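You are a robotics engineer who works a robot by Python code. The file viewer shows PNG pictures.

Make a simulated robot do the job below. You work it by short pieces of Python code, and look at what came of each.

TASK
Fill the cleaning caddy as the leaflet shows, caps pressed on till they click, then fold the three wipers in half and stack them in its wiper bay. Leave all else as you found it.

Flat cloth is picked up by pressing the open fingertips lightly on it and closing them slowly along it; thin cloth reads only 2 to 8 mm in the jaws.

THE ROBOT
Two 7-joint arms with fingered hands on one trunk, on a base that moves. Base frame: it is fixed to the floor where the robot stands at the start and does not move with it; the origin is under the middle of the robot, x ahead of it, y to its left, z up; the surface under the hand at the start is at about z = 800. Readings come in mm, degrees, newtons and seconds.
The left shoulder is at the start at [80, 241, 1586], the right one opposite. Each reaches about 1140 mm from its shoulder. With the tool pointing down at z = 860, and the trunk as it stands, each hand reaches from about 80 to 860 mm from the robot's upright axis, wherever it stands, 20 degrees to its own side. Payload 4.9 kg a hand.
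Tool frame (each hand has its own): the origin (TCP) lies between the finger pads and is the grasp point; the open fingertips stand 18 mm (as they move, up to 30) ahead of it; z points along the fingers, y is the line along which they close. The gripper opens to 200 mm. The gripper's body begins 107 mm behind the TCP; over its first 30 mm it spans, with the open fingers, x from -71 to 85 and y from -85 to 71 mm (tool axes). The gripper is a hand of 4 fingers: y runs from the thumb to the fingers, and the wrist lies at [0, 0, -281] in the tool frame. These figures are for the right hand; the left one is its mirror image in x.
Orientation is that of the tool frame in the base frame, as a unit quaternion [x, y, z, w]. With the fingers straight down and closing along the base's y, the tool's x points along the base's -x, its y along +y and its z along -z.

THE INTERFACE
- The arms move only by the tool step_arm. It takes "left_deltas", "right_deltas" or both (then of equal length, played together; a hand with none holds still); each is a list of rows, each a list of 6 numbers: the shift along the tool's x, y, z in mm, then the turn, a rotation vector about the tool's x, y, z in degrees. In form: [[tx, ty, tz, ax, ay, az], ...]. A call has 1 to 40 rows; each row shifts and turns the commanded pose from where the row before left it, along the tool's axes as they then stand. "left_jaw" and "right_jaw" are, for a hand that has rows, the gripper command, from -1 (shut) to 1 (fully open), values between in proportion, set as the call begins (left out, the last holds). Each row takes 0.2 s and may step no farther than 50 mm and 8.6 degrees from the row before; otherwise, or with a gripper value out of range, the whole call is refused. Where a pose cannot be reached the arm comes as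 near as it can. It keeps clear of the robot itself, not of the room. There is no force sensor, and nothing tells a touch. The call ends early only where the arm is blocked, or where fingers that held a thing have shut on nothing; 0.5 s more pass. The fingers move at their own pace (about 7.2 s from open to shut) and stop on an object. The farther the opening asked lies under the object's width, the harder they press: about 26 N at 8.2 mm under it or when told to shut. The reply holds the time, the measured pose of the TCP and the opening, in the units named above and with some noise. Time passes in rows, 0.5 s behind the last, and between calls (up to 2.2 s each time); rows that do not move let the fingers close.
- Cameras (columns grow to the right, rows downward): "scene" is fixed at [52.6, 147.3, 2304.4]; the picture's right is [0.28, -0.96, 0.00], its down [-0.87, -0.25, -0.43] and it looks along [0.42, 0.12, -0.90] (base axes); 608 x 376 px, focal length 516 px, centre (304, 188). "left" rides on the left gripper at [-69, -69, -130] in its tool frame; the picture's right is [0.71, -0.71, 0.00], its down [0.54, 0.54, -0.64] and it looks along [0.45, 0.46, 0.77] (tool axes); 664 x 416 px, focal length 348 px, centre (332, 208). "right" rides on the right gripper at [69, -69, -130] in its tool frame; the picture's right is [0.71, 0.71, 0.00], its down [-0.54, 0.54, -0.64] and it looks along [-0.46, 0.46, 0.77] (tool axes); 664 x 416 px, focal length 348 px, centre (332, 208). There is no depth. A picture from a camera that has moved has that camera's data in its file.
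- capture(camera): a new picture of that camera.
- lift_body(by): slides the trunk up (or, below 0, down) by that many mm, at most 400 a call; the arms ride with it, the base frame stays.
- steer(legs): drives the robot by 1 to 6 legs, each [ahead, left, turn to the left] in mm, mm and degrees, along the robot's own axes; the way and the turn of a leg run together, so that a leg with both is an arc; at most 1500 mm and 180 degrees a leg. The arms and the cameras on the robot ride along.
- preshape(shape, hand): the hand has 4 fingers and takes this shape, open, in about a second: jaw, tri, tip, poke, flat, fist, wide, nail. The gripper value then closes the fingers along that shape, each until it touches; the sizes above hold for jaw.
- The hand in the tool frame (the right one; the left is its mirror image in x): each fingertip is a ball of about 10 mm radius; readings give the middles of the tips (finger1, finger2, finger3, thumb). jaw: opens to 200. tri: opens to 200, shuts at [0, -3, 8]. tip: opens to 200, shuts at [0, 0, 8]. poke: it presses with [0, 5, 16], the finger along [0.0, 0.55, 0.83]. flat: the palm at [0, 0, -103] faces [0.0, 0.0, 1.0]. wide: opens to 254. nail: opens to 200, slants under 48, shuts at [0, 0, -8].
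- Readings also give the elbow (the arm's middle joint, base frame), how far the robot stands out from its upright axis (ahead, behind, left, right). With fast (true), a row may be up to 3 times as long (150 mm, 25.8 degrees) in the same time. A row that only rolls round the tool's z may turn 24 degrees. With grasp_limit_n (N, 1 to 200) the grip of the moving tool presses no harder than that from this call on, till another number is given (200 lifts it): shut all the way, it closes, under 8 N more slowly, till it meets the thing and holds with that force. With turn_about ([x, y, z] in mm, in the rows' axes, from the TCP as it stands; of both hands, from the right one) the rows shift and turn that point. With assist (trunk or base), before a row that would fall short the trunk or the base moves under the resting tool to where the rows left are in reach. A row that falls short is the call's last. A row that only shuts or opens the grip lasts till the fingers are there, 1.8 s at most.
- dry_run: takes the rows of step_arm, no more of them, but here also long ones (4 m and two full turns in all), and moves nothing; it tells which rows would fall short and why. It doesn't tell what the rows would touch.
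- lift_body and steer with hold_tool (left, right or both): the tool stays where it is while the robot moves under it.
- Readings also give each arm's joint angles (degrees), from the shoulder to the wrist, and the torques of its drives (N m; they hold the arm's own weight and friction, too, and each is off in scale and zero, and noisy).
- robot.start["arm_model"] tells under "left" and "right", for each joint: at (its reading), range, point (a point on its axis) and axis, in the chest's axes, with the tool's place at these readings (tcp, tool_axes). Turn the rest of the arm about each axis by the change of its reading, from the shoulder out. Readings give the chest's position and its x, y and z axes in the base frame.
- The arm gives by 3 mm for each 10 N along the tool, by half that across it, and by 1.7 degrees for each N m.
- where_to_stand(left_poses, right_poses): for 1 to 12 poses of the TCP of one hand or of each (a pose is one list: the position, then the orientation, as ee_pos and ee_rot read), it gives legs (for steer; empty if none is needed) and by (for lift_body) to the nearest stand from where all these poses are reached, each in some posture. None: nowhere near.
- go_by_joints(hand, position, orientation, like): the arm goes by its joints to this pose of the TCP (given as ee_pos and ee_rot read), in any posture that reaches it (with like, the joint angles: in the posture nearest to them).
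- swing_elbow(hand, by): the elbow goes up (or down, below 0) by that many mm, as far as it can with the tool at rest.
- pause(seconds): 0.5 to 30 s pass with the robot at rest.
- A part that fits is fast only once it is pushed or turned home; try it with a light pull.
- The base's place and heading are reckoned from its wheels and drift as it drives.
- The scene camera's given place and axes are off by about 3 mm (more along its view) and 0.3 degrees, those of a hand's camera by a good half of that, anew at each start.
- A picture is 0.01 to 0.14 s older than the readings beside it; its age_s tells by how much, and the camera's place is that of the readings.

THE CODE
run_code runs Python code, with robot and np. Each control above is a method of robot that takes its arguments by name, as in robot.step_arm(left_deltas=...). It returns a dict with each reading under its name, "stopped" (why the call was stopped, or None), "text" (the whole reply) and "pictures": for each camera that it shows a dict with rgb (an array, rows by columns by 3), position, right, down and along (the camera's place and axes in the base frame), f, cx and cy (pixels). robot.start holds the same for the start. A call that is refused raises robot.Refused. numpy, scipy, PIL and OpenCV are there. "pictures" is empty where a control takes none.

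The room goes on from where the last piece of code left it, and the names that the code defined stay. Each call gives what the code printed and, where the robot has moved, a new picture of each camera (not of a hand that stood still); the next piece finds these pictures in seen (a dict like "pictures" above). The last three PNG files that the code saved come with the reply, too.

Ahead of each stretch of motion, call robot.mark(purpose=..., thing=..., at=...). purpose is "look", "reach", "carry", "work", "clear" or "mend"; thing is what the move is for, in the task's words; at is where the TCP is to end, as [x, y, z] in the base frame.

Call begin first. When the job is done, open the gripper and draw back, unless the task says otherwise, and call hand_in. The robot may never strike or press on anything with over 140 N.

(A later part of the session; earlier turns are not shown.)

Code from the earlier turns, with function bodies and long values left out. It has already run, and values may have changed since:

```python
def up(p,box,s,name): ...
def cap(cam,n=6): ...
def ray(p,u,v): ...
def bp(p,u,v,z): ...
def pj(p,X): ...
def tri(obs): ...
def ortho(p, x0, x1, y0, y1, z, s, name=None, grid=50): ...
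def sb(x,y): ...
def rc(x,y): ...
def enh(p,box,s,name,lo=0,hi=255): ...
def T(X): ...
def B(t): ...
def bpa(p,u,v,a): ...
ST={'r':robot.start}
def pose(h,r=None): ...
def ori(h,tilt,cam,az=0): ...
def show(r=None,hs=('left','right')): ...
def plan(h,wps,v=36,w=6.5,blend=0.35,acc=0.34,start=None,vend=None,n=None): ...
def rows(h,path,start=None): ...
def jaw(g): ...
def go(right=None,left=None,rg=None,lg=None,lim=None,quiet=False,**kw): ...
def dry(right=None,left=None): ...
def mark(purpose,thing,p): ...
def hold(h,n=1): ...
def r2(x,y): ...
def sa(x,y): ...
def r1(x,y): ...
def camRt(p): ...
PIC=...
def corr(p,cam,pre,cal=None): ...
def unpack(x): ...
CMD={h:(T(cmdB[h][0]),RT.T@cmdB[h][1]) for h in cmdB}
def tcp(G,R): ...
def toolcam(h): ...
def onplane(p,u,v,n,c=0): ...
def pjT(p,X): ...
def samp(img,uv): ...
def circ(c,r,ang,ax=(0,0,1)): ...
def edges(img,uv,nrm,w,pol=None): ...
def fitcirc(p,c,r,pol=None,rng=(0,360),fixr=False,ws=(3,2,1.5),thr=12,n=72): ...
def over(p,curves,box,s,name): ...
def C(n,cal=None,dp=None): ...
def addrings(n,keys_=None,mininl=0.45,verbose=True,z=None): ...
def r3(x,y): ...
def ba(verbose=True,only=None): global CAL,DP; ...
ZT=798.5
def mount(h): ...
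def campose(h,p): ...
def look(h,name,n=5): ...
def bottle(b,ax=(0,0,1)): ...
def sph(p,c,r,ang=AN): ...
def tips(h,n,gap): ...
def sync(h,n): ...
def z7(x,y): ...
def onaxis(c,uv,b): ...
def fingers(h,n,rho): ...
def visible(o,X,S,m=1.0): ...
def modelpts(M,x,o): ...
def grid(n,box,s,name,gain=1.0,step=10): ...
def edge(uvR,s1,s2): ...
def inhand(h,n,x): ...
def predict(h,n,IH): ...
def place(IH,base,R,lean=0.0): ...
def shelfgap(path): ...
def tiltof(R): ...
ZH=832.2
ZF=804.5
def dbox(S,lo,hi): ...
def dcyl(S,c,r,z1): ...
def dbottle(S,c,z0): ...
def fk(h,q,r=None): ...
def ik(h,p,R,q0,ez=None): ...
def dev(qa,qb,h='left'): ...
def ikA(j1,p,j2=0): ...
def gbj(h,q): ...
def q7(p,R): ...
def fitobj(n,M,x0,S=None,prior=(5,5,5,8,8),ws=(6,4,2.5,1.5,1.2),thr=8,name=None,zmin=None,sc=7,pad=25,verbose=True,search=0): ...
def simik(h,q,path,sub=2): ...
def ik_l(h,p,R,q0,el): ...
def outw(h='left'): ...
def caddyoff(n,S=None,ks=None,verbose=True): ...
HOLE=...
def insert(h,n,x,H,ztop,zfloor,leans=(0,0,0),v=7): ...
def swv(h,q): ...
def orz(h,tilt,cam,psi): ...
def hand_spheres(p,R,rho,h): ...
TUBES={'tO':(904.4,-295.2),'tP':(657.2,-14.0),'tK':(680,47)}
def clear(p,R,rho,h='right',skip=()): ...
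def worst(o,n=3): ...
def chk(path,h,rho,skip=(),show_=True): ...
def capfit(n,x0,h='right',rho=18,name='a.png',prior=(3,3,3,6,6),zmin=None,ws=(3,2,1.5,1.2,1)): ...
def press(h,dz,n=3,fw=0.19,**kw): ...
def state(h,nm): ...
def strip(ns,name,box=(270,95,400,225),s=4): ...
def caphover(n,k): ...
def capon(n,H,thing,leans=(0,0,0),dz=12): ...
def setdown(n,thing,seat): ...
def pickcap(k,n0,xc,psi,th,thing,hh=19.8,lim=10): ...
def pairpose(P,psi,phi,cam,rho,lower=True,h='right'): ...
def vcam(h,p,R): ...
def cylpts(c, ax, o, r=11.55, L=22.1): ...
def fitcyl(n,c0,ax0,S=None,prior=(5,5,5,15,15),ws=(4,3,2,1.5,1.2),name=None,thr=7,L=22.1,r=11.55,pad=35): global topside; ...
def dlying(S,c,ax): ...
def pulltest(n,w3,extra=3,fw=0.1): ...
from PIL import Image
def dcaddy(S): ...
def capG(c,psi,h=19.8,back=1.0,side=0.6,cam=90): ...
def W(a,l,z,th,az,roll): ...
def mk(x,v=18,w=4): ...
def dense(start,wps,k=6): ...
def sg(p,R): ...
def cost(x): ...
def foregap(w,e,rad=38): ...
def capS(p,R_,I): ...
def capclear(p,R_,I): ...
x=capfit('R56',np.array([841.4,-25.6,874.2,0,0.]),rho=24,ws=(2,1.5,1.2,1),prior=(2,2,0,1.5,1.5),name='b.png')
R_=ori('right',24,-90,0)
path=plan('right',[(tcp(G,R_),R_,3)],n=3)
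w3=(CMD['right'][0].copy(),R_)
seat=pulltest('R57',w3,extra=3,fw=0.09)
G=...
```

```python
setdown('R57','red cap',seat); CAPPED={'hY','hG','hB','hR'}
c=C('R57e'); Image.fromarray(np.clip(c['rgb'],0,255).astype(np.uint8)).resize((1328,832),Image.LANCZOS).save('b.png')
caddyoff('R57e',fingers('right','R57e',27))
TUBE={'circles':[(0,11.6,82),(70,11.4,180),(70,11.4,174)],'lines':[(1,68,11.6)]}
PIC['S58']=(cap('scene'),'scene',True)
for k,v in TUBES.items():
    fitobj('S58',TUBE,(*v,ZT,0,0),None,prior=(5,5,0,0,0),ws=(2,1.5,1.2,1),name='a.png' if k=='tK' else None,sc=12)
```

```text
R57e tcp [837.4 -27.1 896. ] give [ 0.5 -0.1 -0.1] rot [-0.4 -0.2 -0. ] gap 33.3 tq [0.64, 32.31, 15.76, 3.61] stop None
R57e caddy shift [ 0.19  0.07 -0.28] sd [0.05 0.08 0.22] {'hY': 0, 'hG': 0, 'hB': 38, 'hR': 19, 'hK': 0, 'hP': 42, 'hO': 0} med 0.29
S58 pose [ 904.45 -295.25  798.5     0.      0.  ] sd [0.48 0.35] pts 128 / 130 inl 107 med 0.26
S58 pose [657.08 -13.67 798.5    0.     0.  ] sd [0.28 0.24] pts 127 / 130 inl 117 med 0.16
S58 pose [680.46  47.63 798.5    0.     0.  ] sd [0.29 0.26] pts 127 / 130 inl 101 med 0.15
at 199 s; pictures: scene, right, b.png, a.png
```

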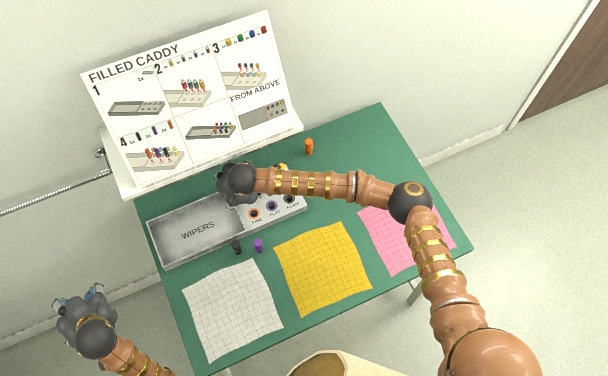

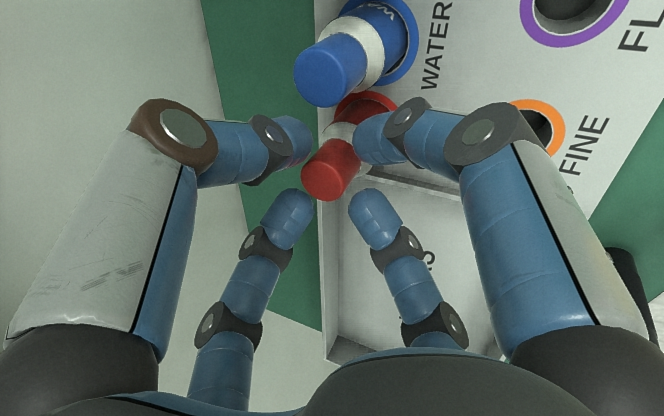

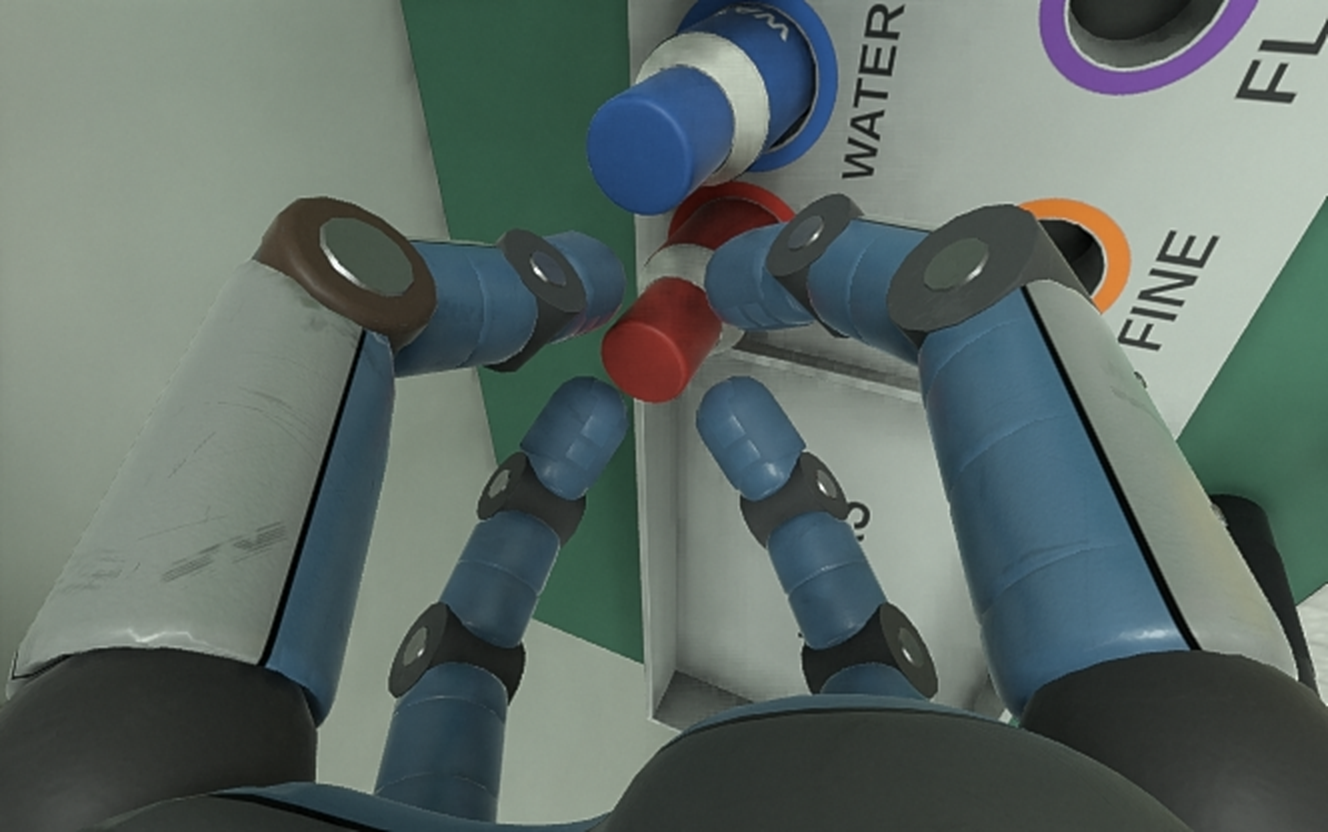

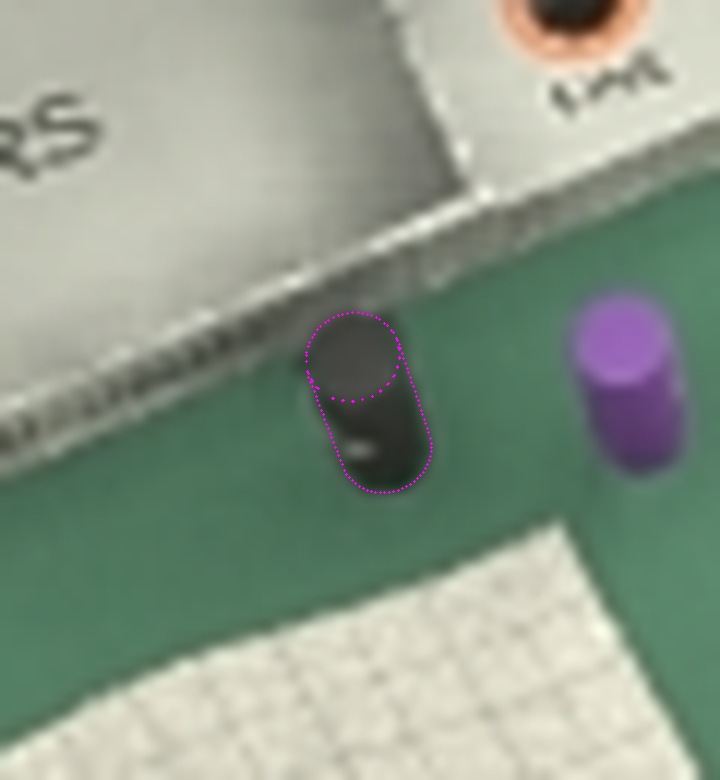

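```python
sync('right','R57e'); p0,R0c=CMD['right']; G0=p0+8*R0c[:,2]
TUBES={'tO':(904.4,-295.2),'tP':(657.1,-13.7),'tK':(680.4,47.6)}
for psi in (-10,0,10,20):
    R_=ori('right',13,-90+psi,psi); print(psi,worst(clear(tcp([679.5,47,ZT+56],R_),R_,27,'right',skip=('tK',)),4))
Rk=ori('right',13,-80,10)
wps=[W(G0[0]-1,G0[1],901,25,0,0)+(9,),W(G0[0]-10,G0[1]+3,917,26,0,0)+(16,),W(740,22,918,18,6,6),(tcp([679.5,47,893],Rk),Rk,22)]
path=plan('right',wps,v=34,w=5); chk(path,'right',27)
R2=ori('right',13,-90,0)
ext=plan('right',[(tcp([679.5,47,ZT+56],Rk),Rk),(tcp([690,30,935],Rk),Rk),(tcp([762,-160,900],R2),R2),(tcp([762,-160,860],R2),R2)],start=path[-1])
sim=simik('right',ST['r']['right_joint angles'],path+ext)
for (p,R_),(q,e) in list(zip(path+ext,sim))[::2]: print((p+8*R_[:,2]).round(0),tiltof(R_),'elbow',e.round(0),q.round(0))
_=dry(right=path+ext)
```

```text
-10 [('tP', 16.0), ('caddy', 16.3), ('table', 41.7), ('hR', 117.1)]
0 [('tP', 7.0), ('caddy', 18.2), ('table', 41.7), ('hR', 110.1)]
10 [('tP', -2.2), ('caddy', 16.3), ('table', 41.7), ('hR', 104.3)]
20 [('tP', -10.1), ('caddy', 15.0), ('table', 41.7), ('hR', 100.7)]
11 rows; least clearances [('hR', 3.5, 0), ('hB', 12.2, 0), ('tK', 14.3, 9), ('shelf', 17.0, 1), ('tP', 21.7, 10), ('caddy', 36.5, 0)]
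[840. -27. 891.] 24.3 elbow [ 486. -371. 1159.] [ 23.  71. -87.  85.  49. -80. -72.]
[836. -26. 908.] 25.4 elbow [ 485. -377. 1164.] [ 24.  71. -86.  88.  48. -81. -71.]
[791.  -4. 917.] 22.5 elbow [ 486. -378. 1165.] [ 24.  72. -86.  93.  51. -85. -70.]
[734.  24. 915.] 17.6 elbow [ 487. -370. 1160.] [ 23.  71. -86.  98.  55. -89. -69.]
[696.  40. 900.] 14.4 elbow [ 485. -363. 1150.] [ 22.  70. -87. 100.  57. -91. -69.]
[680.  47. 893.] 13.0 elbow [ 484. -360. 1145.] [ 21.  69. -87. 101.  58. -91. -68.]
[680.  46. 870.] 13.0 elbow [ 480. -360. 1134.] [ 22.  68. -89. 100.  56. -90. -69.]
[687.  35. 912.] 13.0 elbow [ 485. -369. 1155.] [ 23.  70. -86. 101.  59. -92. -70.]
[706. -12. 927.] 13.0 elbow [ 476. -401. 1163.] [ 27.  71. -85. 102.  61. -93. -72.]
[730. -75. 916.] 13.0 elbow [ 457. -441. 1158.] [ 33.  71. -86. 101.  60. -91. -75.]
[ 754. -138.  904.] 13.0 elbow [ 437. -472. 1155.] [ 38.  70. -86.  99.  60. -89. -78.]
[ 762. -160.  869.] 13.0 elbow [ 426. -479. 1140.] [ 40.  68. -88.  96.  58. -86. -80.]
every row is in reach
right fingertips at the last pose, as now bent (base frame): [[686.0, 338.0, 856.0], [663.0, 367.0, 858.0], [690.0, 391.0, 865.0], [714.0, 362.0, 865.0]]
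at 199 s; pictures: scene
```

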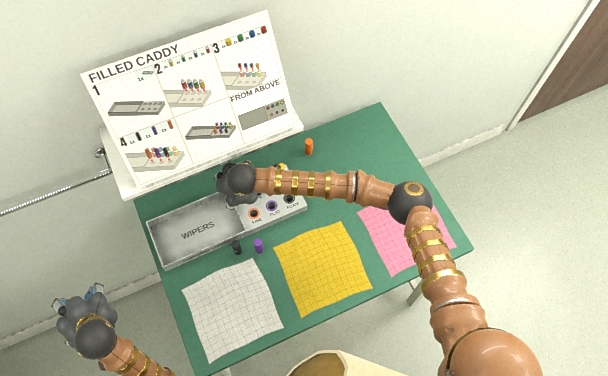

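```python
Rk=ori('right',13,-100,-10)
wps=[W(G0[0]-1,G0[1],901,25,0,0)+(9,),W(G0[0]-10,G0[1]+3,917,26,0,0)+(16,),W(740,22,918,18,-6,-6),(tcp([679.7,47,887],Rk),Rk,22)]
path=plan('right',wps,v=34,w=5); chk(path,'right',27)
mark('reach','black tube',tcp([679.7,47,ZT+56],Rk)); go(right=path,rg=35)
look('right','R58'); S=fingers('right','R58',27.5)
xk=fitobj('R58',TUBE,(680.4,47.6,ZT,0,0),S,prior=(5,5,0,0,0),search=3,name='a.png',sc=6)
xp=fitobj('R58',TUBE,(657.1,-13.7,ZT,0,0),S,prior=(5,5,0,0,0),search=3,name='b.png',sc=5)
caddyoff('R58',S)
```

```text
11 rows; least clearances [('hR', 3.6, 0), ('tK', 9.6, 9), ('hB', 12.2, 0), ('shelf', 17.0, 1), ('tP', 24.0, 9), ('caddy', 36.5, 0)]
clock 201.1 stopped None chest z 1306.1
right: p [677.7  46.4 896.4] zax [ 0.217 -0.035 -0.975] gap 32.9 wrist [ 617.   56. 1171.] elbow [ 482. -337. 1132.] q [18.8, 66.7, -85.1, 98.7, 54.4, -96.7, -49.7] | err [-0.3 -1.   1.6] rot [0.2 0.3 0.1]
R58 cam-derived err [-0.1  0.5  0.6] [0.25 0.17 0.19]
R58 pose [680.66  48.24 798.5    0.     0.  ] sd [0.1  0.09] pts 89 / 130 inl 53 med 0.41
R58 pose [657.09 -12.81 798.5    0.     0.  ] sd [0.07 0.07] pts 47 / 130 inl 35 med 0.26
R58 caddy shift [-1.65 -0.3   2.01] sd [0.56 0.1  0.59] {'hY': 0, 'hG': 0, 'hB': 0, 'hR': 46, 'hK': 0, 'hP': 0, 'hO': 26} med 0.2
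at 201 s; pictures: scene, right, a.png, b.png
```

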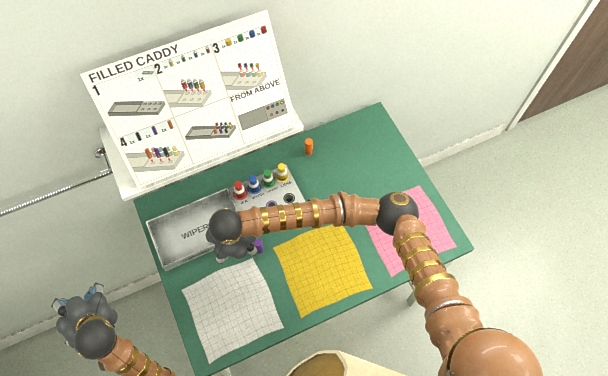

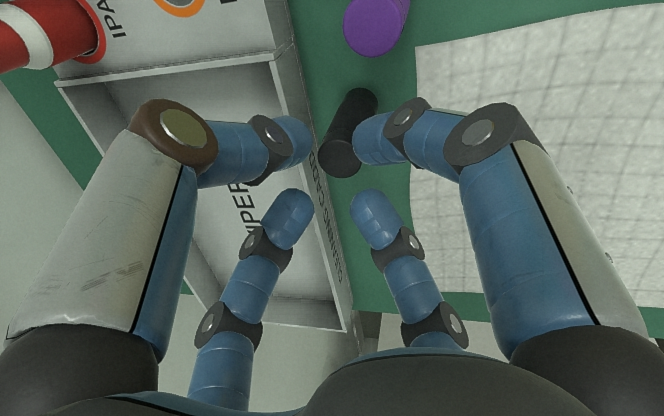

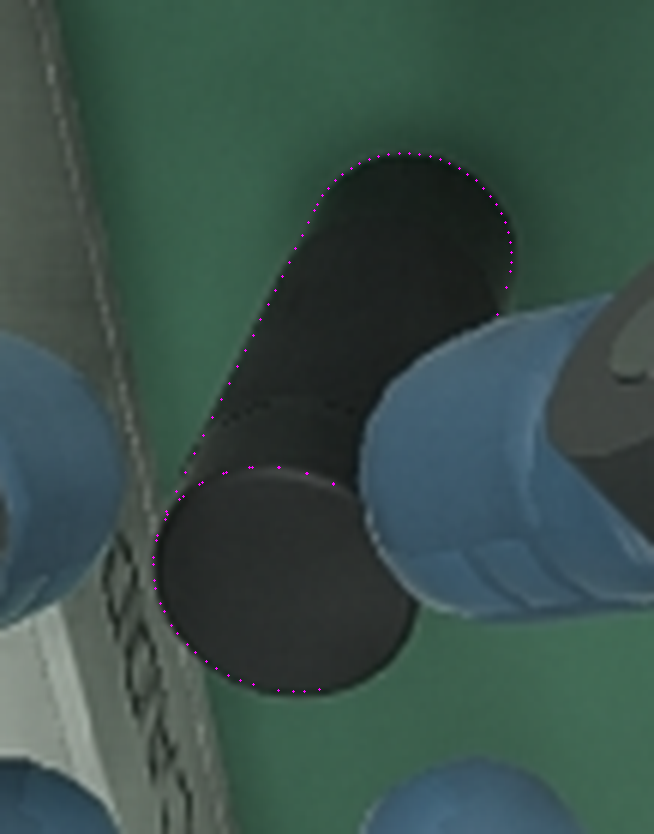

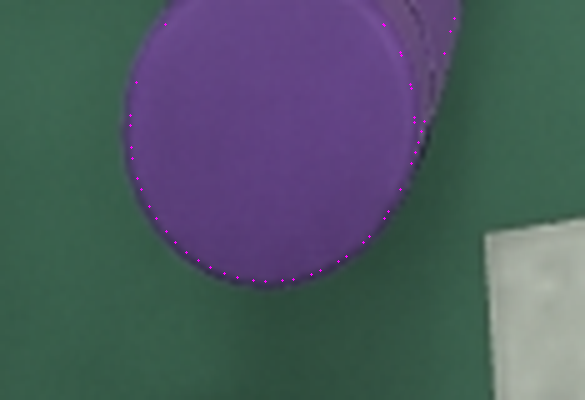

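```python
import io,contextlib
best=[]
for rt in (11.4,11.7,12.0,12.3):
  for ht in (69,70,71):
    for rb in (11.3,11.6,11.9):
        M={'circles':[(0,rb,82),(ht,rt,180),(ht,rt,174)],'lines':[(1,55,rb)]}
        f=io.StringIO()
        with contextlib.redirect_stdout(f): x=fitobj('R58',M,xk,S,prior=(5,5,0,0,0),ws=(1.5,1.2,1))
        t=f.getvalue().split(); best.append((float(t[-1]),rt,ht,rb,x[:2].round(2),t[-3]))
for b in sorted(best,key=lambda b:b[0])[:6]: print(b)
```

```text
(0.15, 11.7, 70, 11.9, array([680.43,  48.56]), '89')
(0.19, 11.7, 71, 11.3, array([680.06,  47.97]), '73')
(0.2, 12.3, 69, 11.9, array([680.47,  48.6 ]), '72')
(0.21, 12.0, 70, 11.6, array([680.24,  48.31]), '75')
(0.22, 12.0, 70, 11.3, array([680.07,  48.16]), '59')
(0.23, 12.3, 70, 11.3, array([680.27,  47.91]), '53')
at 201 s; pictures: none, as the robot has not moved
```

```python
TUBE={'circles':[(0,11.9,82),(70,11.75,180),(70,11.75,174)],'lines':[(1,67,11.9)]}
def tubefit(n,x0,rho=21,name='a.png',prior=(2,2,1.5,3,3),zmin=None,ws=(2,1.5,1.2,1),h='right'):
    S=fingers(h,n,rho); S=S.copy(); S[:,3]-=1.8
    q,Q=campose(h,PIC[n][0]); o=T(C(n)['position']); G=q+8*Q[:,2]
    S=S[((S[:,:3]-G)@(o-G))>0]
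    return fitobj(n,TUBE,x0,S,prior=prior,name=name,pad=30,sc=6,ws=ws,zmin=zmin,thr=5)
def picktube(k,n0,xc,R_,psi,hh=53,lim=9):
    sync('right',n0); TUBES[k]=tuple(xc[:2]); Gc=capG(xc,psi,hh,back=0.5,side=0.5,cam=-90)
    path=plan('right',[(tcp(Gc,R_),R_,14)]); chk(path,'right',27)
    go(right=path,quiet=True)
    n=n0+'b'; look('right',n); xc=tubefit(n,xc,rho=27,prior=(3,3,0,0,0),name=None)
    q,Q=campose('right',PIC[n][0]); G=q+8*Q[:,2]; dl=capG(xc,psi,hh,back=0.5,side=0.5,cam=-90)-G; dl[2]=0; print('G',G.round(1),'corr',dl.round(1))
    if np.abs(dl).max()>3: return None,None
    xf=tubefit(n,xc,rho=27,name=None)
    p,R_=CMD['right']; go(right=[(p+dl,R_)]*3,rg=0,lim=lim)
    n=n0+'c'; look('right',n); x=tubefit(n,xf,ws=(3,2,1.5,1.2,1),prior=(3,3,1,5,5)); TUBES.pop(k)
    x=xc+(x-xf); print('held',x.round(2)); return n,x
xk=np.array([680.43,48.56,ZT,0,0]); n,xh=picktube('tK','R58',xk,Rk,-10)
```

```text
5 rows; least clearances [('tK', 4.0, 2), ('caddy', 13.7, 4), ('tP', 16.7, 3), ('table', 38.7, 4), ('hR', 116.6, 4), ('shelf', 118.0, 0)]
R58b cam-derived err [ 0.6 -0.2  0.4] [-0.1  -0.14 -0.27]
R58b pose [680.33  48.98 798.5    0.     0.  ] sd [0.07 0.06] pts 99 / 130 inl 72 med 0.23
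G [680.5  47.9 851.9] corr [-0.8  0.7  0. ]
R58b pose [680.19  48.6  799.22  -0.16  -0.11] sd [0.18 0.19 0.39 0.16 0.14] pts 99 / 130 inl 73 med 0.18
clock 203.6 stopped None chest z 1305.5
right: p [677.5  47.3 860.6] zax [ 0.223 -0.042 -0.974] gap 17.9 wrist [ 615.   59. 1134.] elbow [ 477. -334. 1119.] q [18.7, 65.1, -87.8, 96.9, 52.1, -94.0, -49.3] | err [ 0.2 -1.9  1.3] rot [-0.1 -0.1 -0.3]
R58c cam-derived err [ 0.2 -0.2  0.4] [-0.09 -0.1  -0.28]
R58c pose [680.61  49.19 799.42  -1.58   0.59] sd [0.14 0.17 0.34 0.12 0.13] pts 100 / 130 inl 81 med 0.16
held [680.76  49.58 798.71  -1.42   0.7 ]
at 204 s; pictures: scene, right, a.png
```

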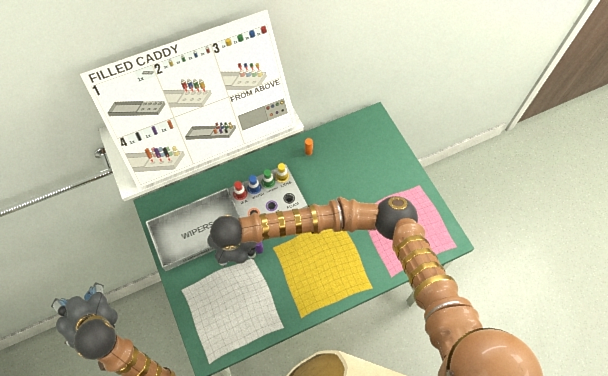

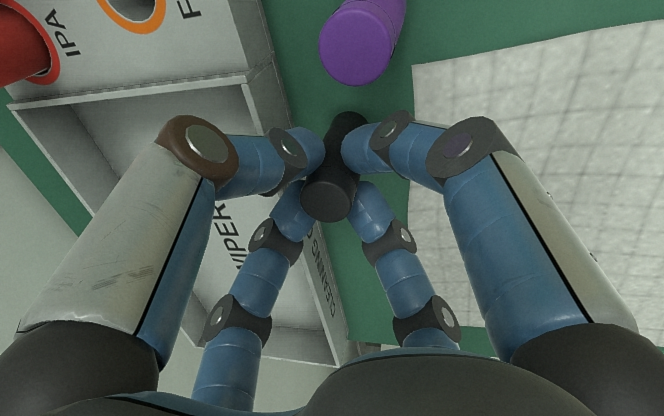

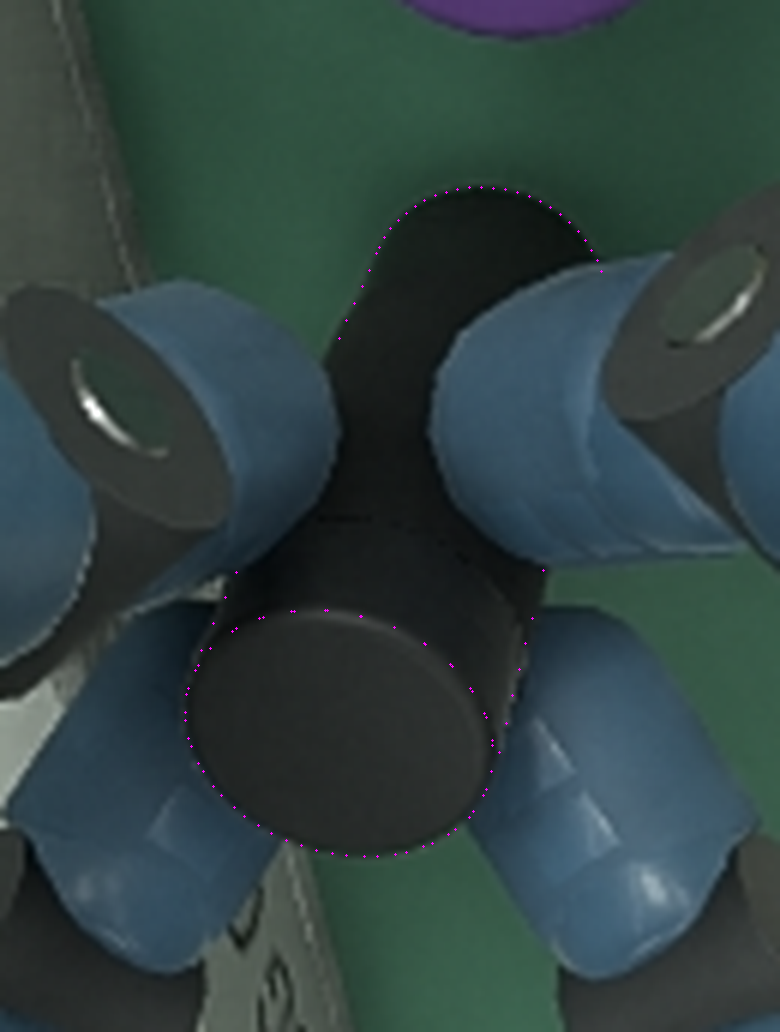

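```python
def tubeS(p,R_,I):
    b=p+R_@I[0]; ax=R_@I[1]; u=np.cross(ax,[0,1,0]); u/=np.linalg.norm(u); v=np.cross(ax,u)
    return np.array([[*(b+12*(np.cos(t)*u+np.sin(t)*v)+hh*ax),0.] for t in np.linspace(0,2*np.pi,12,endpoint=False) for hh in (0,20,40)])
def tubeclear(path,I):
    o=[]
    for p,R_ in path:
        S=tubeS(p,R_,I); m=dcaddy(S)
        for k in ('hY','hG','hB','hR'): m=min(m,dbottle(S,HOLE[k],ZF),dcyl(S,HOLE[k],11.6,ZF+89))
        for k,v in TUBES.items(): m=min(m,dcyl(S,v,12,(ZF if 740<v[0]<780 else ZT)+70))
        o.append(round(m))
    return o
sync('right',n); IH=inhand('right',n,xh); R0c=CMD['right'][1]; R2=ori('right',13,-95,-5); HK=HOLE['hK']
wps=[(*place(IH,(xh[0],xh[1],ZT+22),R0c,1),14),(*place(IH,(690,42,855),R0c,0),22),place(IH,(748,-40,858),R2,0),place(IH,(HK[0],HK[1]+22,853),R2,0),(*place(IH,(HK[0],HK[1],ZH+10),R2,0),14)]
path=plan('right',wps,v=32,w=5); chk(path,'right',21); print(tubeclear(path,IH))
mark('carry','black tube',place(IH,(HK[0],HK[1],ZF),R2,0)[0]); go(right=path)
look('right','R59'); pr_=predict('right','R59',IH); x=tubefit('R59',pr_); print('pred',pr_.round(2))
S=np.concatenate([fingers('right','R59',21),np.array([[*(pr_[:3]+[0,0,hh]),12.5] for hh in range(8,70,4)])]); d=caddyoff('R59',S)
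```

```text
14 rows; least clearances [('tP', 18.2, 0), ('caddy', 19.5, 0), ('shelf', 30.0, 10), ('hG', 36.2, 13), ('hY', 42.9, 12), ('table', 43.7, 0)]
[24, 24, 22, 18, 18, 19, 22, 25, 24, 22, 20, 15, 12, 10]
clock 206.8 stopped None chest z 1305.7
right: p [ 761.6 -163.8  904.1] zax [ 0.197 -0.013 -0.98 ] gap 18.6 wrist [ 706. -160. 1180.] elbow [ 430. -473. 1149.] q [38.7, 69.0, -85.0, 95.6, 59.5, -90.5, -76.2] | err [ 0.7 -1.8  0.9] rot [-0.2  0.2  0.2]
R59 cam-derived err [ 0.7 -0.4 -0.2] [-0.14  0.17  0.26]
R59 pose [ 766.18 -161.8   843.24   -3.94    0.61] sd [0.22 0.23 0.37 0.2  0.16] pts 92 / 130 inl 70 med 0.19
pred [ 762.98 -160.93  842.01    0.17    0.14]
R59 caddy shift [ 0.63 -0.18  0.17] sd [0.11 0.11 0.2 ] {'hY': 28, 'hG': 0, 'hB': 10, 'hR': 0, 'hK': 42, 'hP': 0, 'hO': 51} med 0.32
at 207 s; pictures: scene, right, a.png
```

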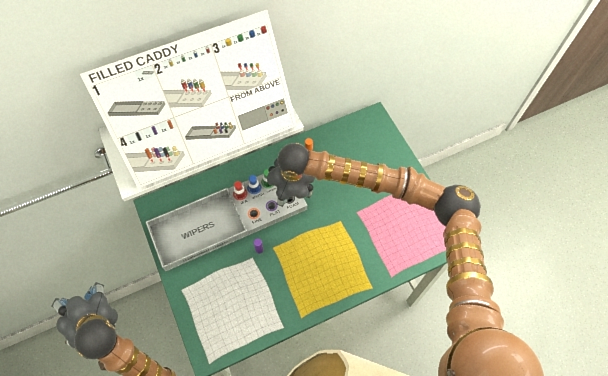

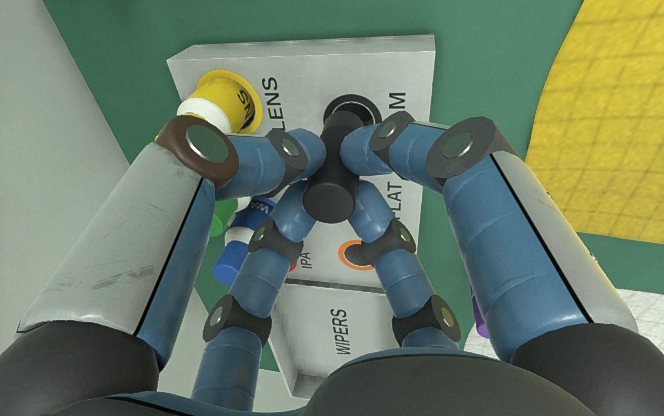

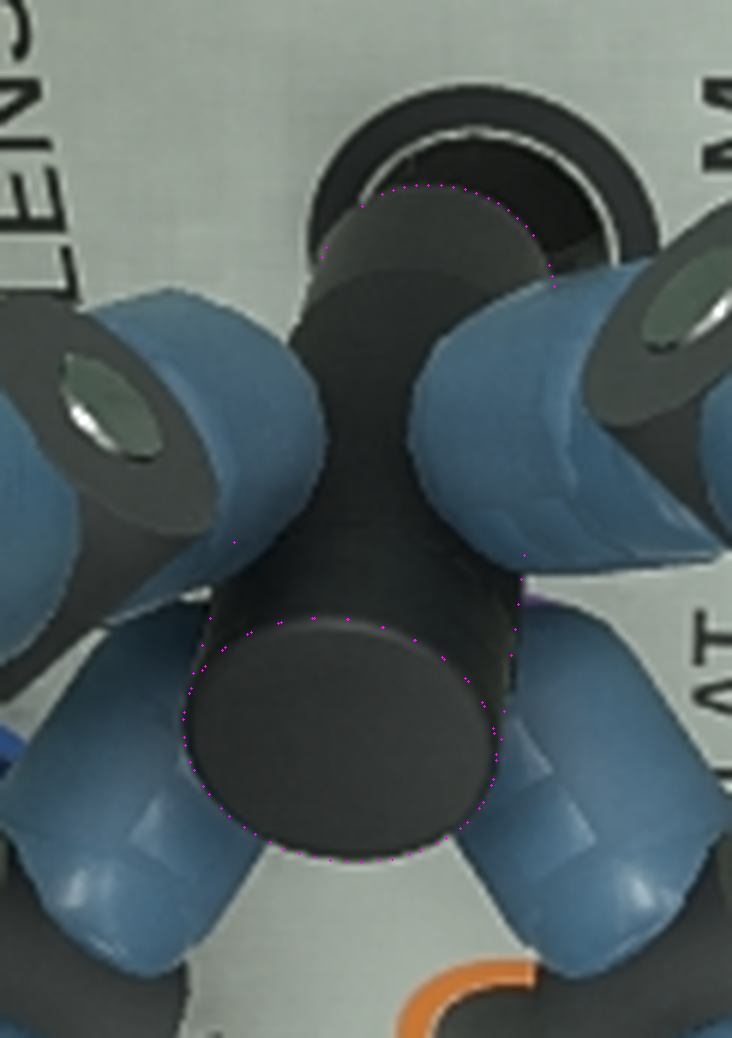

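```python
d2=caddyoff('R59',S,ks=['hK'])
xt=x+np.array([0.14,0.38,-0.72,0.16,0.11]); Hh=HK[:2]+d[:2]
path,IH=insert('right','R59',xt,Hh,ZH,ZF+0.7,leans=(1.2,0.8,0.5),v=8); m=chk(path,'right',21); print(shelfgap(path),tiltof(path[-1][1]))
if m['shelf']>8:
    go(right=path,quiet=True); state('right','R60'); tubefit('R60',predict('right','R60',IH),zmin=ZH+1); print(predict('right','R60',IH).round(2))
```

```text
R59 caddy shift [ 0.46 -0.89  1.73] sd [0.31 0.55 1.46] {'hK': 42} med 0.09
10 rows; least clearances [('caddy', 13.5, 9), ('hG', 20.9, 9), ('shelf', 21.0, 6), ('hY', 34.2, 9), ('hB', 41.5, 9), ('table', 47.2, 9)]
[29. 27. 23. 22. 22. 22. 21. 21. 21. 22.] 8.1
R60 tcp [ 761.5 -161.7  865.5] give [-0.3  0.5 -0.3] rot [ 0.1 -0.2 -0.1] gap 18.7 tq [0.86, 30.4, 15.52, 5.03] stop None
R60 pose [ 763.35 -161.79  806.46   -1.33    0.53] sd [0.8  1.51 0.81 0.64 0.74] pts 68 / 130 inl 54 med 0.2
[ 763.03 -159.92  804.88   -0.72   -0.12]
at 209 s; pictures: scene, right, a.png
```

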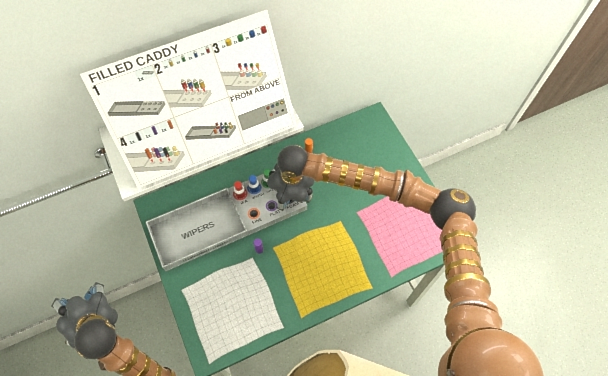

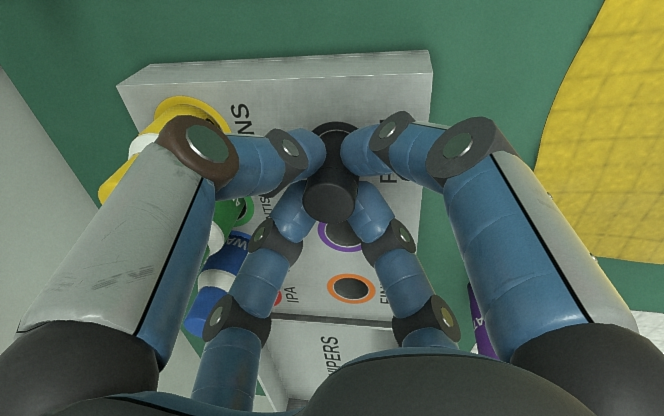

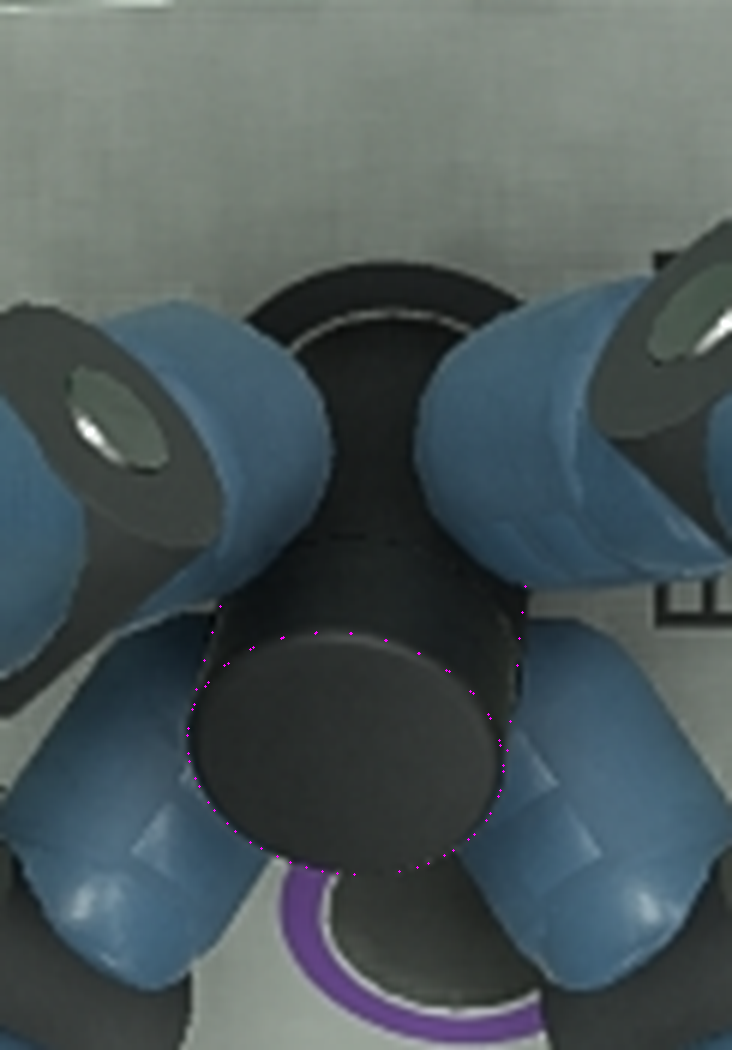

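```python
mark('clear','black tube',CMD['right'][0]+[0,0,38]); go(right=hold('right',1),rg=35,quiet=True); state('right','R60e')
xs=tubefit('R60e',np.array([*Hh,ZF,0,0]),rho=27,zmin=ZH+1,prior=(1.5,1.5,2,2,2),name='b.png')
TUBES['tK']=tuple(Hh); sync('right','R60e'); p0,R0c=CMD['right']; G0=p0+8*R0c[:,2]
Rq=ori('right',15,-90,0); xp=np.array([657.1,-12.8,ZT,0,0])
wps=[(tcp(G0+[0,0,20],R0c),R0c,14),W(G0[0]-5,G0[1]+4,899,10,-3,-3)+(20,),W(690,-55,903,14,0,0),(tcp([656.6,-13.3,887],Rq),Rq,22)]
path=plan('right',wps,v=34,w=5); m=chk(path,'right',27)
if min(m.values())>2:
    mark('reach','purple tube',tcp([656.6,-13.3,ZT+53],Rq)); go(right=path)
    look('right','R61'); xp=tubefit('R61',xp,rho=27,prior=(4,4,0,0,0),ws=(3,2,1.5,1.2,1))
```

```text
R60e tcp [ 761.6 -161.9  865.9] give [-0.3  0.3 -0. ] rot [ 0.1 -0.3 -0.1] gap 34.8 tq [0.64, 30.13, 15.57, 4.23] stop None
R60e pose [ 762.94 -166.41  808.6     0.13    2.23] sd [0.49 1.01 0.62 0.36 0.5 ] pts 72 / 130 inl 57 med 0.2
11 rows; least clearances [('tK', 3.9, 1), ('tP', 8.2, 9), ('caddy', 16.5, 0), ('hG', 19.4, 0), ('shelf', 22.0, 0), ('hY', 34.1, 0)]
clock 213.0 stopped None chest z 1305.1
right: p [655.  -15.  895.9] zax [ 0.256 -0.    -0.967] gap 35.1 wrist [ 583.  -15. 1168.] elbow [ 454. -409. 1124.] q [29.5, 66.0, -89.1, 109.5, 52.8, -95.1, -59.0] | err [ 0.5 -1.7  1.2] rot [-0.   0.2 -0. ]
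R61 cam-derived err [ 0.7 -0.1  0.2] [0.06 0.18 0.09]
R61 pose [657.48 -12.07 798.5    0.     0.  ] sd [0.07 0.07] pts 98 / 130 inl 76 med 0.19
at 213 s; pictures: scene, right, b.png, a.png
```

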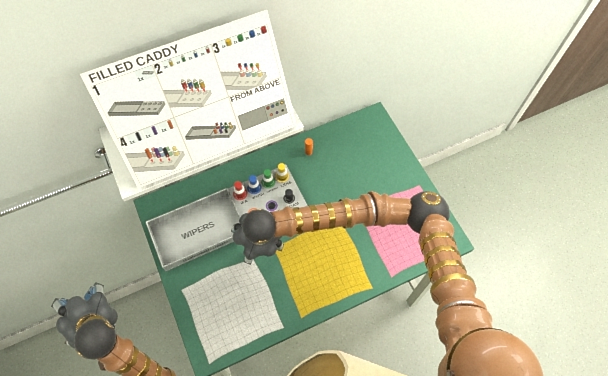

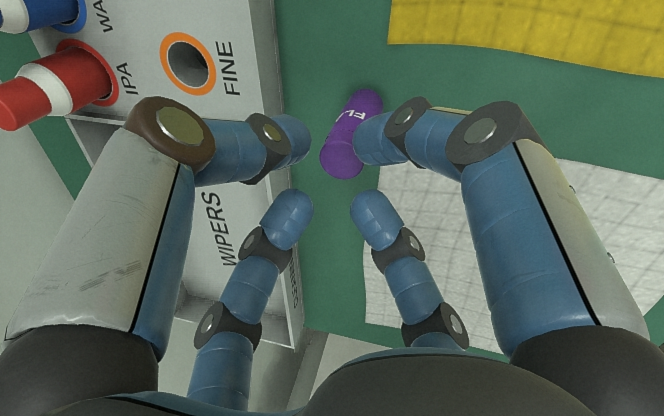

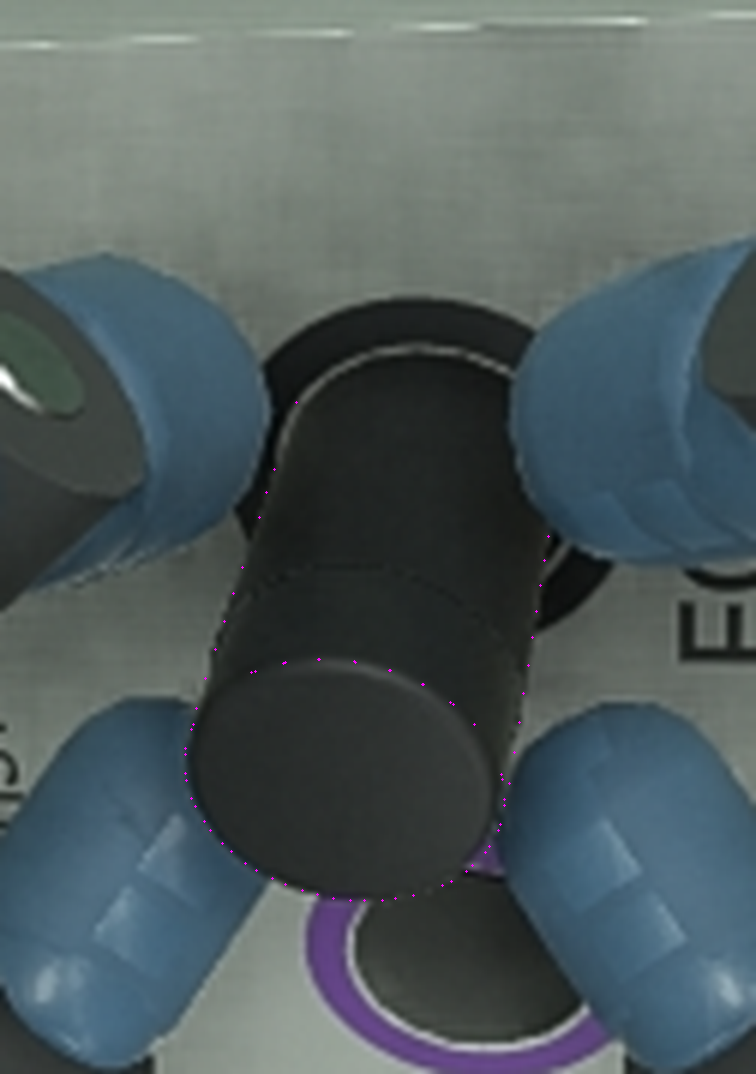

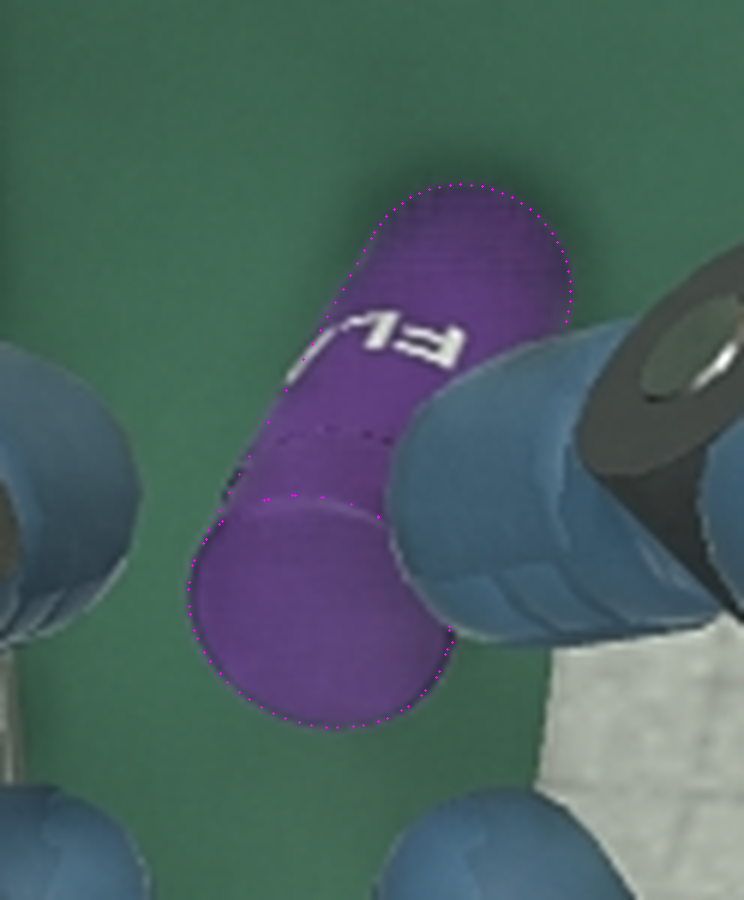

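```python
n,xh=picktube('tP','R61',xp,Rq,0)
def carrytube(n,xh,k,mids,thing,nn):
    global IH,S,x,d
    sync('right',n); IH=inhand('right',n,xh); R0c=CMD['right'][1]; R2=ori('right',15,-90,0); Hh=HOLE[k]
    wps=[(*place(IH,(xh[0],xh[1],ZT+22),R0c,1),14)]+[(*place(IH,m,R2,-1),v) for m,v in mids]+[(*place(IH,(Hh[0]-1.5,Hh[1],ZH+10),R2,-2.5),14)]
    path=plan('right',wps,v=32,w=5); m=chk(path,'right',21); tc=tubeclear(path,IH); print(tc)
    if min(m.values())<5 or min(tc)<6: return False
    mark('carry',thing,place(IH,(Hh[0],Hh[1],ZF),R2,0)[0]); go(right=path)
    look('right',nn); pr_=predict('right',nn,IH); x=tubefit(nn,pr_,ws=(4,3,2,1.5,1.2,1),prior=(3,3,1.5,4,4)); print('pred',pr_.round(2))
    S=np.concatenate([fingers('right',nn,21),np.array([[*(x[:3]+[0,0,hh]),12.5] for hh in range(8,70,4)])]); d=caddyoff(nn,S); caddyoff(nn,S,ks=[k]); return True
if n and abs(xh[3])<5: carrytube(n,xh,'hP',[((672,-22,853),22),((735,-78,855),30)],'purple tube','R62')
```

```text
5 rows; least clearances [('tP', 4.0, 2), ('caddy', 35.2, 4), ('table', 38.1, 4), ('tK', 108.3, 4), ('hR', 130.5, 4), ('hB', 132.0, 4)]
R61b cam-derived err [-0.5  0.9  0.1] [-0.18 -0.11  0.1 ]
R61b pose [657.48 -11.77 798.5    0.     0.  ] sd [0.08 0.08] pts 98 / 130 inl 65 med 0.27
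G [656.5 -11.7 851.6] corr [ 0.5 -0.6  0. ]
R61b pose [657.22 -12.24 799.52  -0.18  -0.25] sd [0.19 0.24 0.48 0.15 0.16] pts 101 / 130 inl 72 med 0.28
clock 215.9 stopped None chest z 1305.1
right: p [655.3 -14.3 860.5] zax [ 0.262 -0.004 -0.965] gap 19.5 wrist [ 582.  -13. 1132.] elbow [ 447. -407. 1107.] q [29.8, 63.9, -91.8, 107.8, 49.5, -92.7, -59.4] | err [-0.1 -1.1  1.3] rot [-0.2 -0.2 -0. ]
R61c cam-derived err [-0.1  0.5  0.2] [-0.2  -0.13  0.1 ]
R61c pose [659.16 -13.19 800.    -3.04   0.18] sd [0.16 0.23 0.45 0.12 0.14] pts 98 / 130 inl 73 med 0.2
held [659.41 -12.72 798.98  -2.85   0.42]
11 rows; least clearances [('shelf', 22.0, 10), ('tK', 29.4, 10), ('hB', 35.4, 10), ('hG', 35.5, 10), ('caddy', 39.5, 0), ('table', 43.2, 0)]
[45, 45, 42, 37, 28, 22, 22, 18, 14, 11, 9]
clock 218.6 stopped None chest z 1305.5
right: p [ 762.  -103.   903.4] zax [ 0.171  0.006 -0.985] gap 19.9 wrist [ 714. -105. 1180.] elbow [ 455. -432. 1151.] q [32.1, 69.2, -83.9, 92.3, 60.9, -90.8, -77.8] | err [-0.5 -2.3  0.6] rot [ 0.1 -0.1 -0. ]
R62 cam-derived err [-0.3 -0.8 -0.4] [ 0.12 -0.15  0.03]
R62 pose [ 760.73 -101.57  842.75    1.95    0.07] sd [0.14 0.21 0.39 0.13 0.15] pts 95 / 130 inl 73 med 0.17
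pred [ 760.73 -100.99  841.83    2.35   -0.12]
R62 caddy shift [ 0.85  0.49 -1.44] sd [0.09 0.15 0.33] {'hY': 9, 'hG': 50, 'hB': 0, 'hR': 16, 'hK': 26, 'hP': 47, 'hO': 0} med 0.31
R62 caddy shift [ 0.24 -0.88  1.68] sd [0.19 0.45 1.11] {'hP': 47} med 0.07
at 219 s; pictures: scene, right, a.png
```

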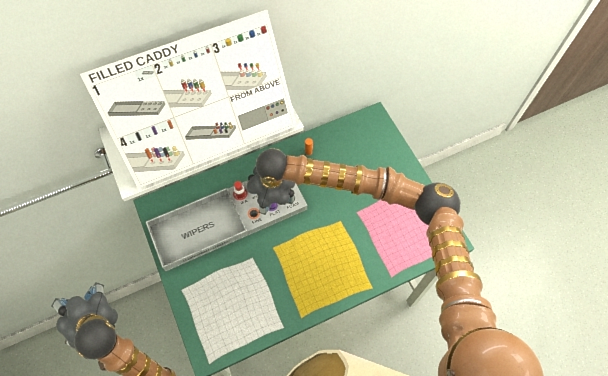

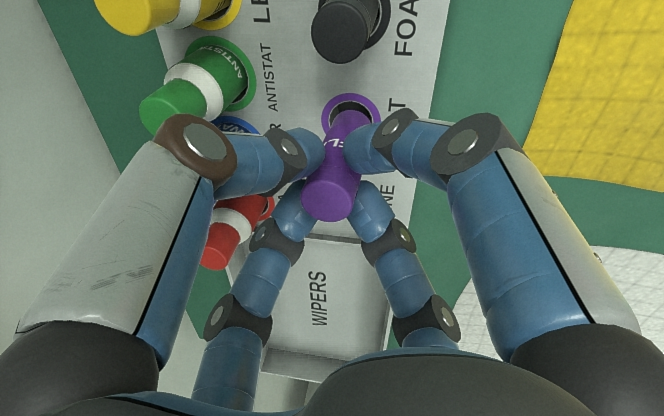

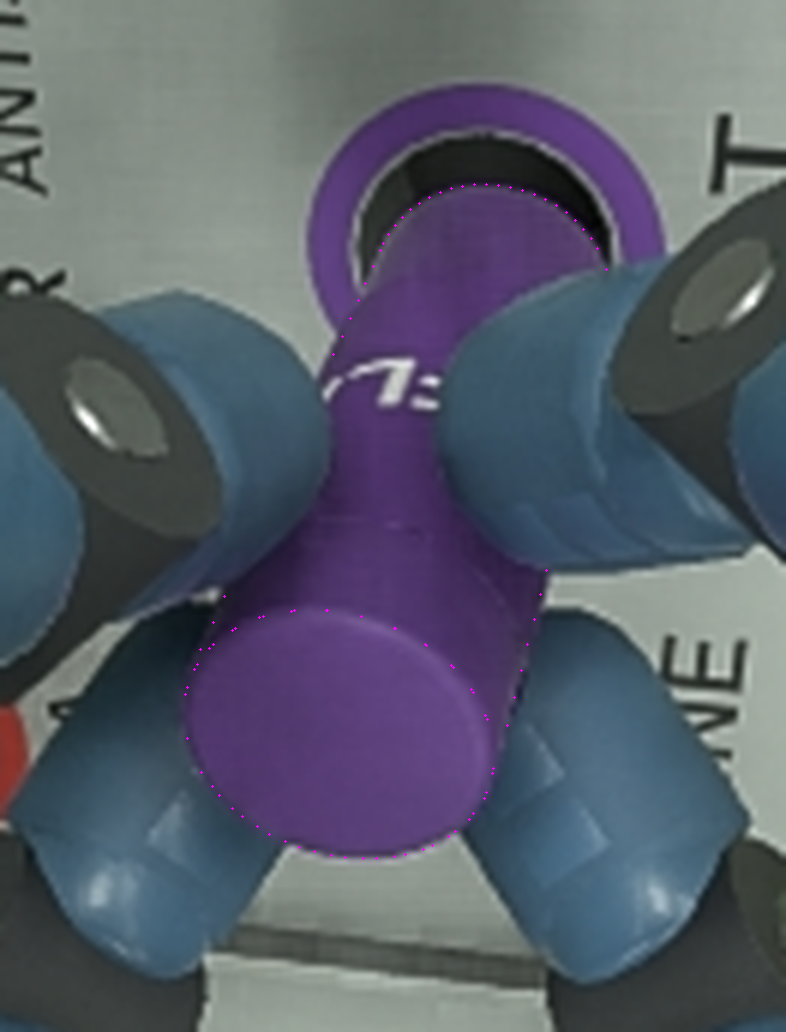

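```python
xt=x+np.array([0.25,0.47,-1.0,0.18,0.25]); Hh=HOLE['hP'][:2]+[0.55,-0.15]
path,IH=insert('right','R62',xt,Hh,ZH,ZF+0.5,leans=(0,0,0),v=8); m=chk(path,'right',21); print(shelfgap(path),tiltof(path[-1][1]))
if m['shelf']>8:
    go(right=path,quiet=True); q=state('right','R63'); x=tubefit('R63',predict('right','R63',IH),zmin=ZH+1); print(predict('right','R63',IH).round(2))
    if abs(q[2]-CMD['right'][0][2])<2 and x[2]<ZF+4:
        mark('clear','purple tube',CMD['right'][0]+[0,0,38]); go(right=hold('right',1),rg=35,quiet=True); state('right','R63e'); TUBES['tP']=tuple(Hh)
        tubefit('R63e',np.array([*Hh,ZF,0,0]),rho=27,zmin=ZH+1,prior=(.7,.7,2,.7,.7),name='b.png')
```

```text
9 rows; least clearances [('caddy', 12.4, 8), ('tK', 16.7, 8), ('shelf', 24.0, 0), ('hB', 27.8, 8), ('hG', 28.5, 8), ('hY', 35.4, 8)]
[24. 28. 32. 35. 37. 39. 40. 40. 41.] 12.1
R63 tcp [ 761.2 -101.3  865.4] give [-0.7 -0.1 -0.3] rot [ 0.1  0.2 -0.1] gap 19.9 tq [0.5, 30.54, 15.92, 4.11] stop None
R63 pose [760.54 -98.63 804.57   1.21  -1.49] sd [0.63 1.69 0.87 0.55 0.82] pts 66 / 130 inl 54 med 0.17
[ 762.08 -100.51  804.65    0.15   -0.06]
R63e tcp [ 762.2 -101.1  865.7] give [ 0.3  0.1 -0. ] rot [ 0.1  0.1 -0.1] gap 34.5 tq [0.6, 29.84, 15.48, 4.11] stop None
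R63e pose [ 762.49 -100.48  804.87    0.48   -0.06] sd [0.49 0.6  0.47 0.4  0.33] pts 71 / 130 inl 58 med 0.21
at 222 s; pictures: scene, right, a.png, b.png
```

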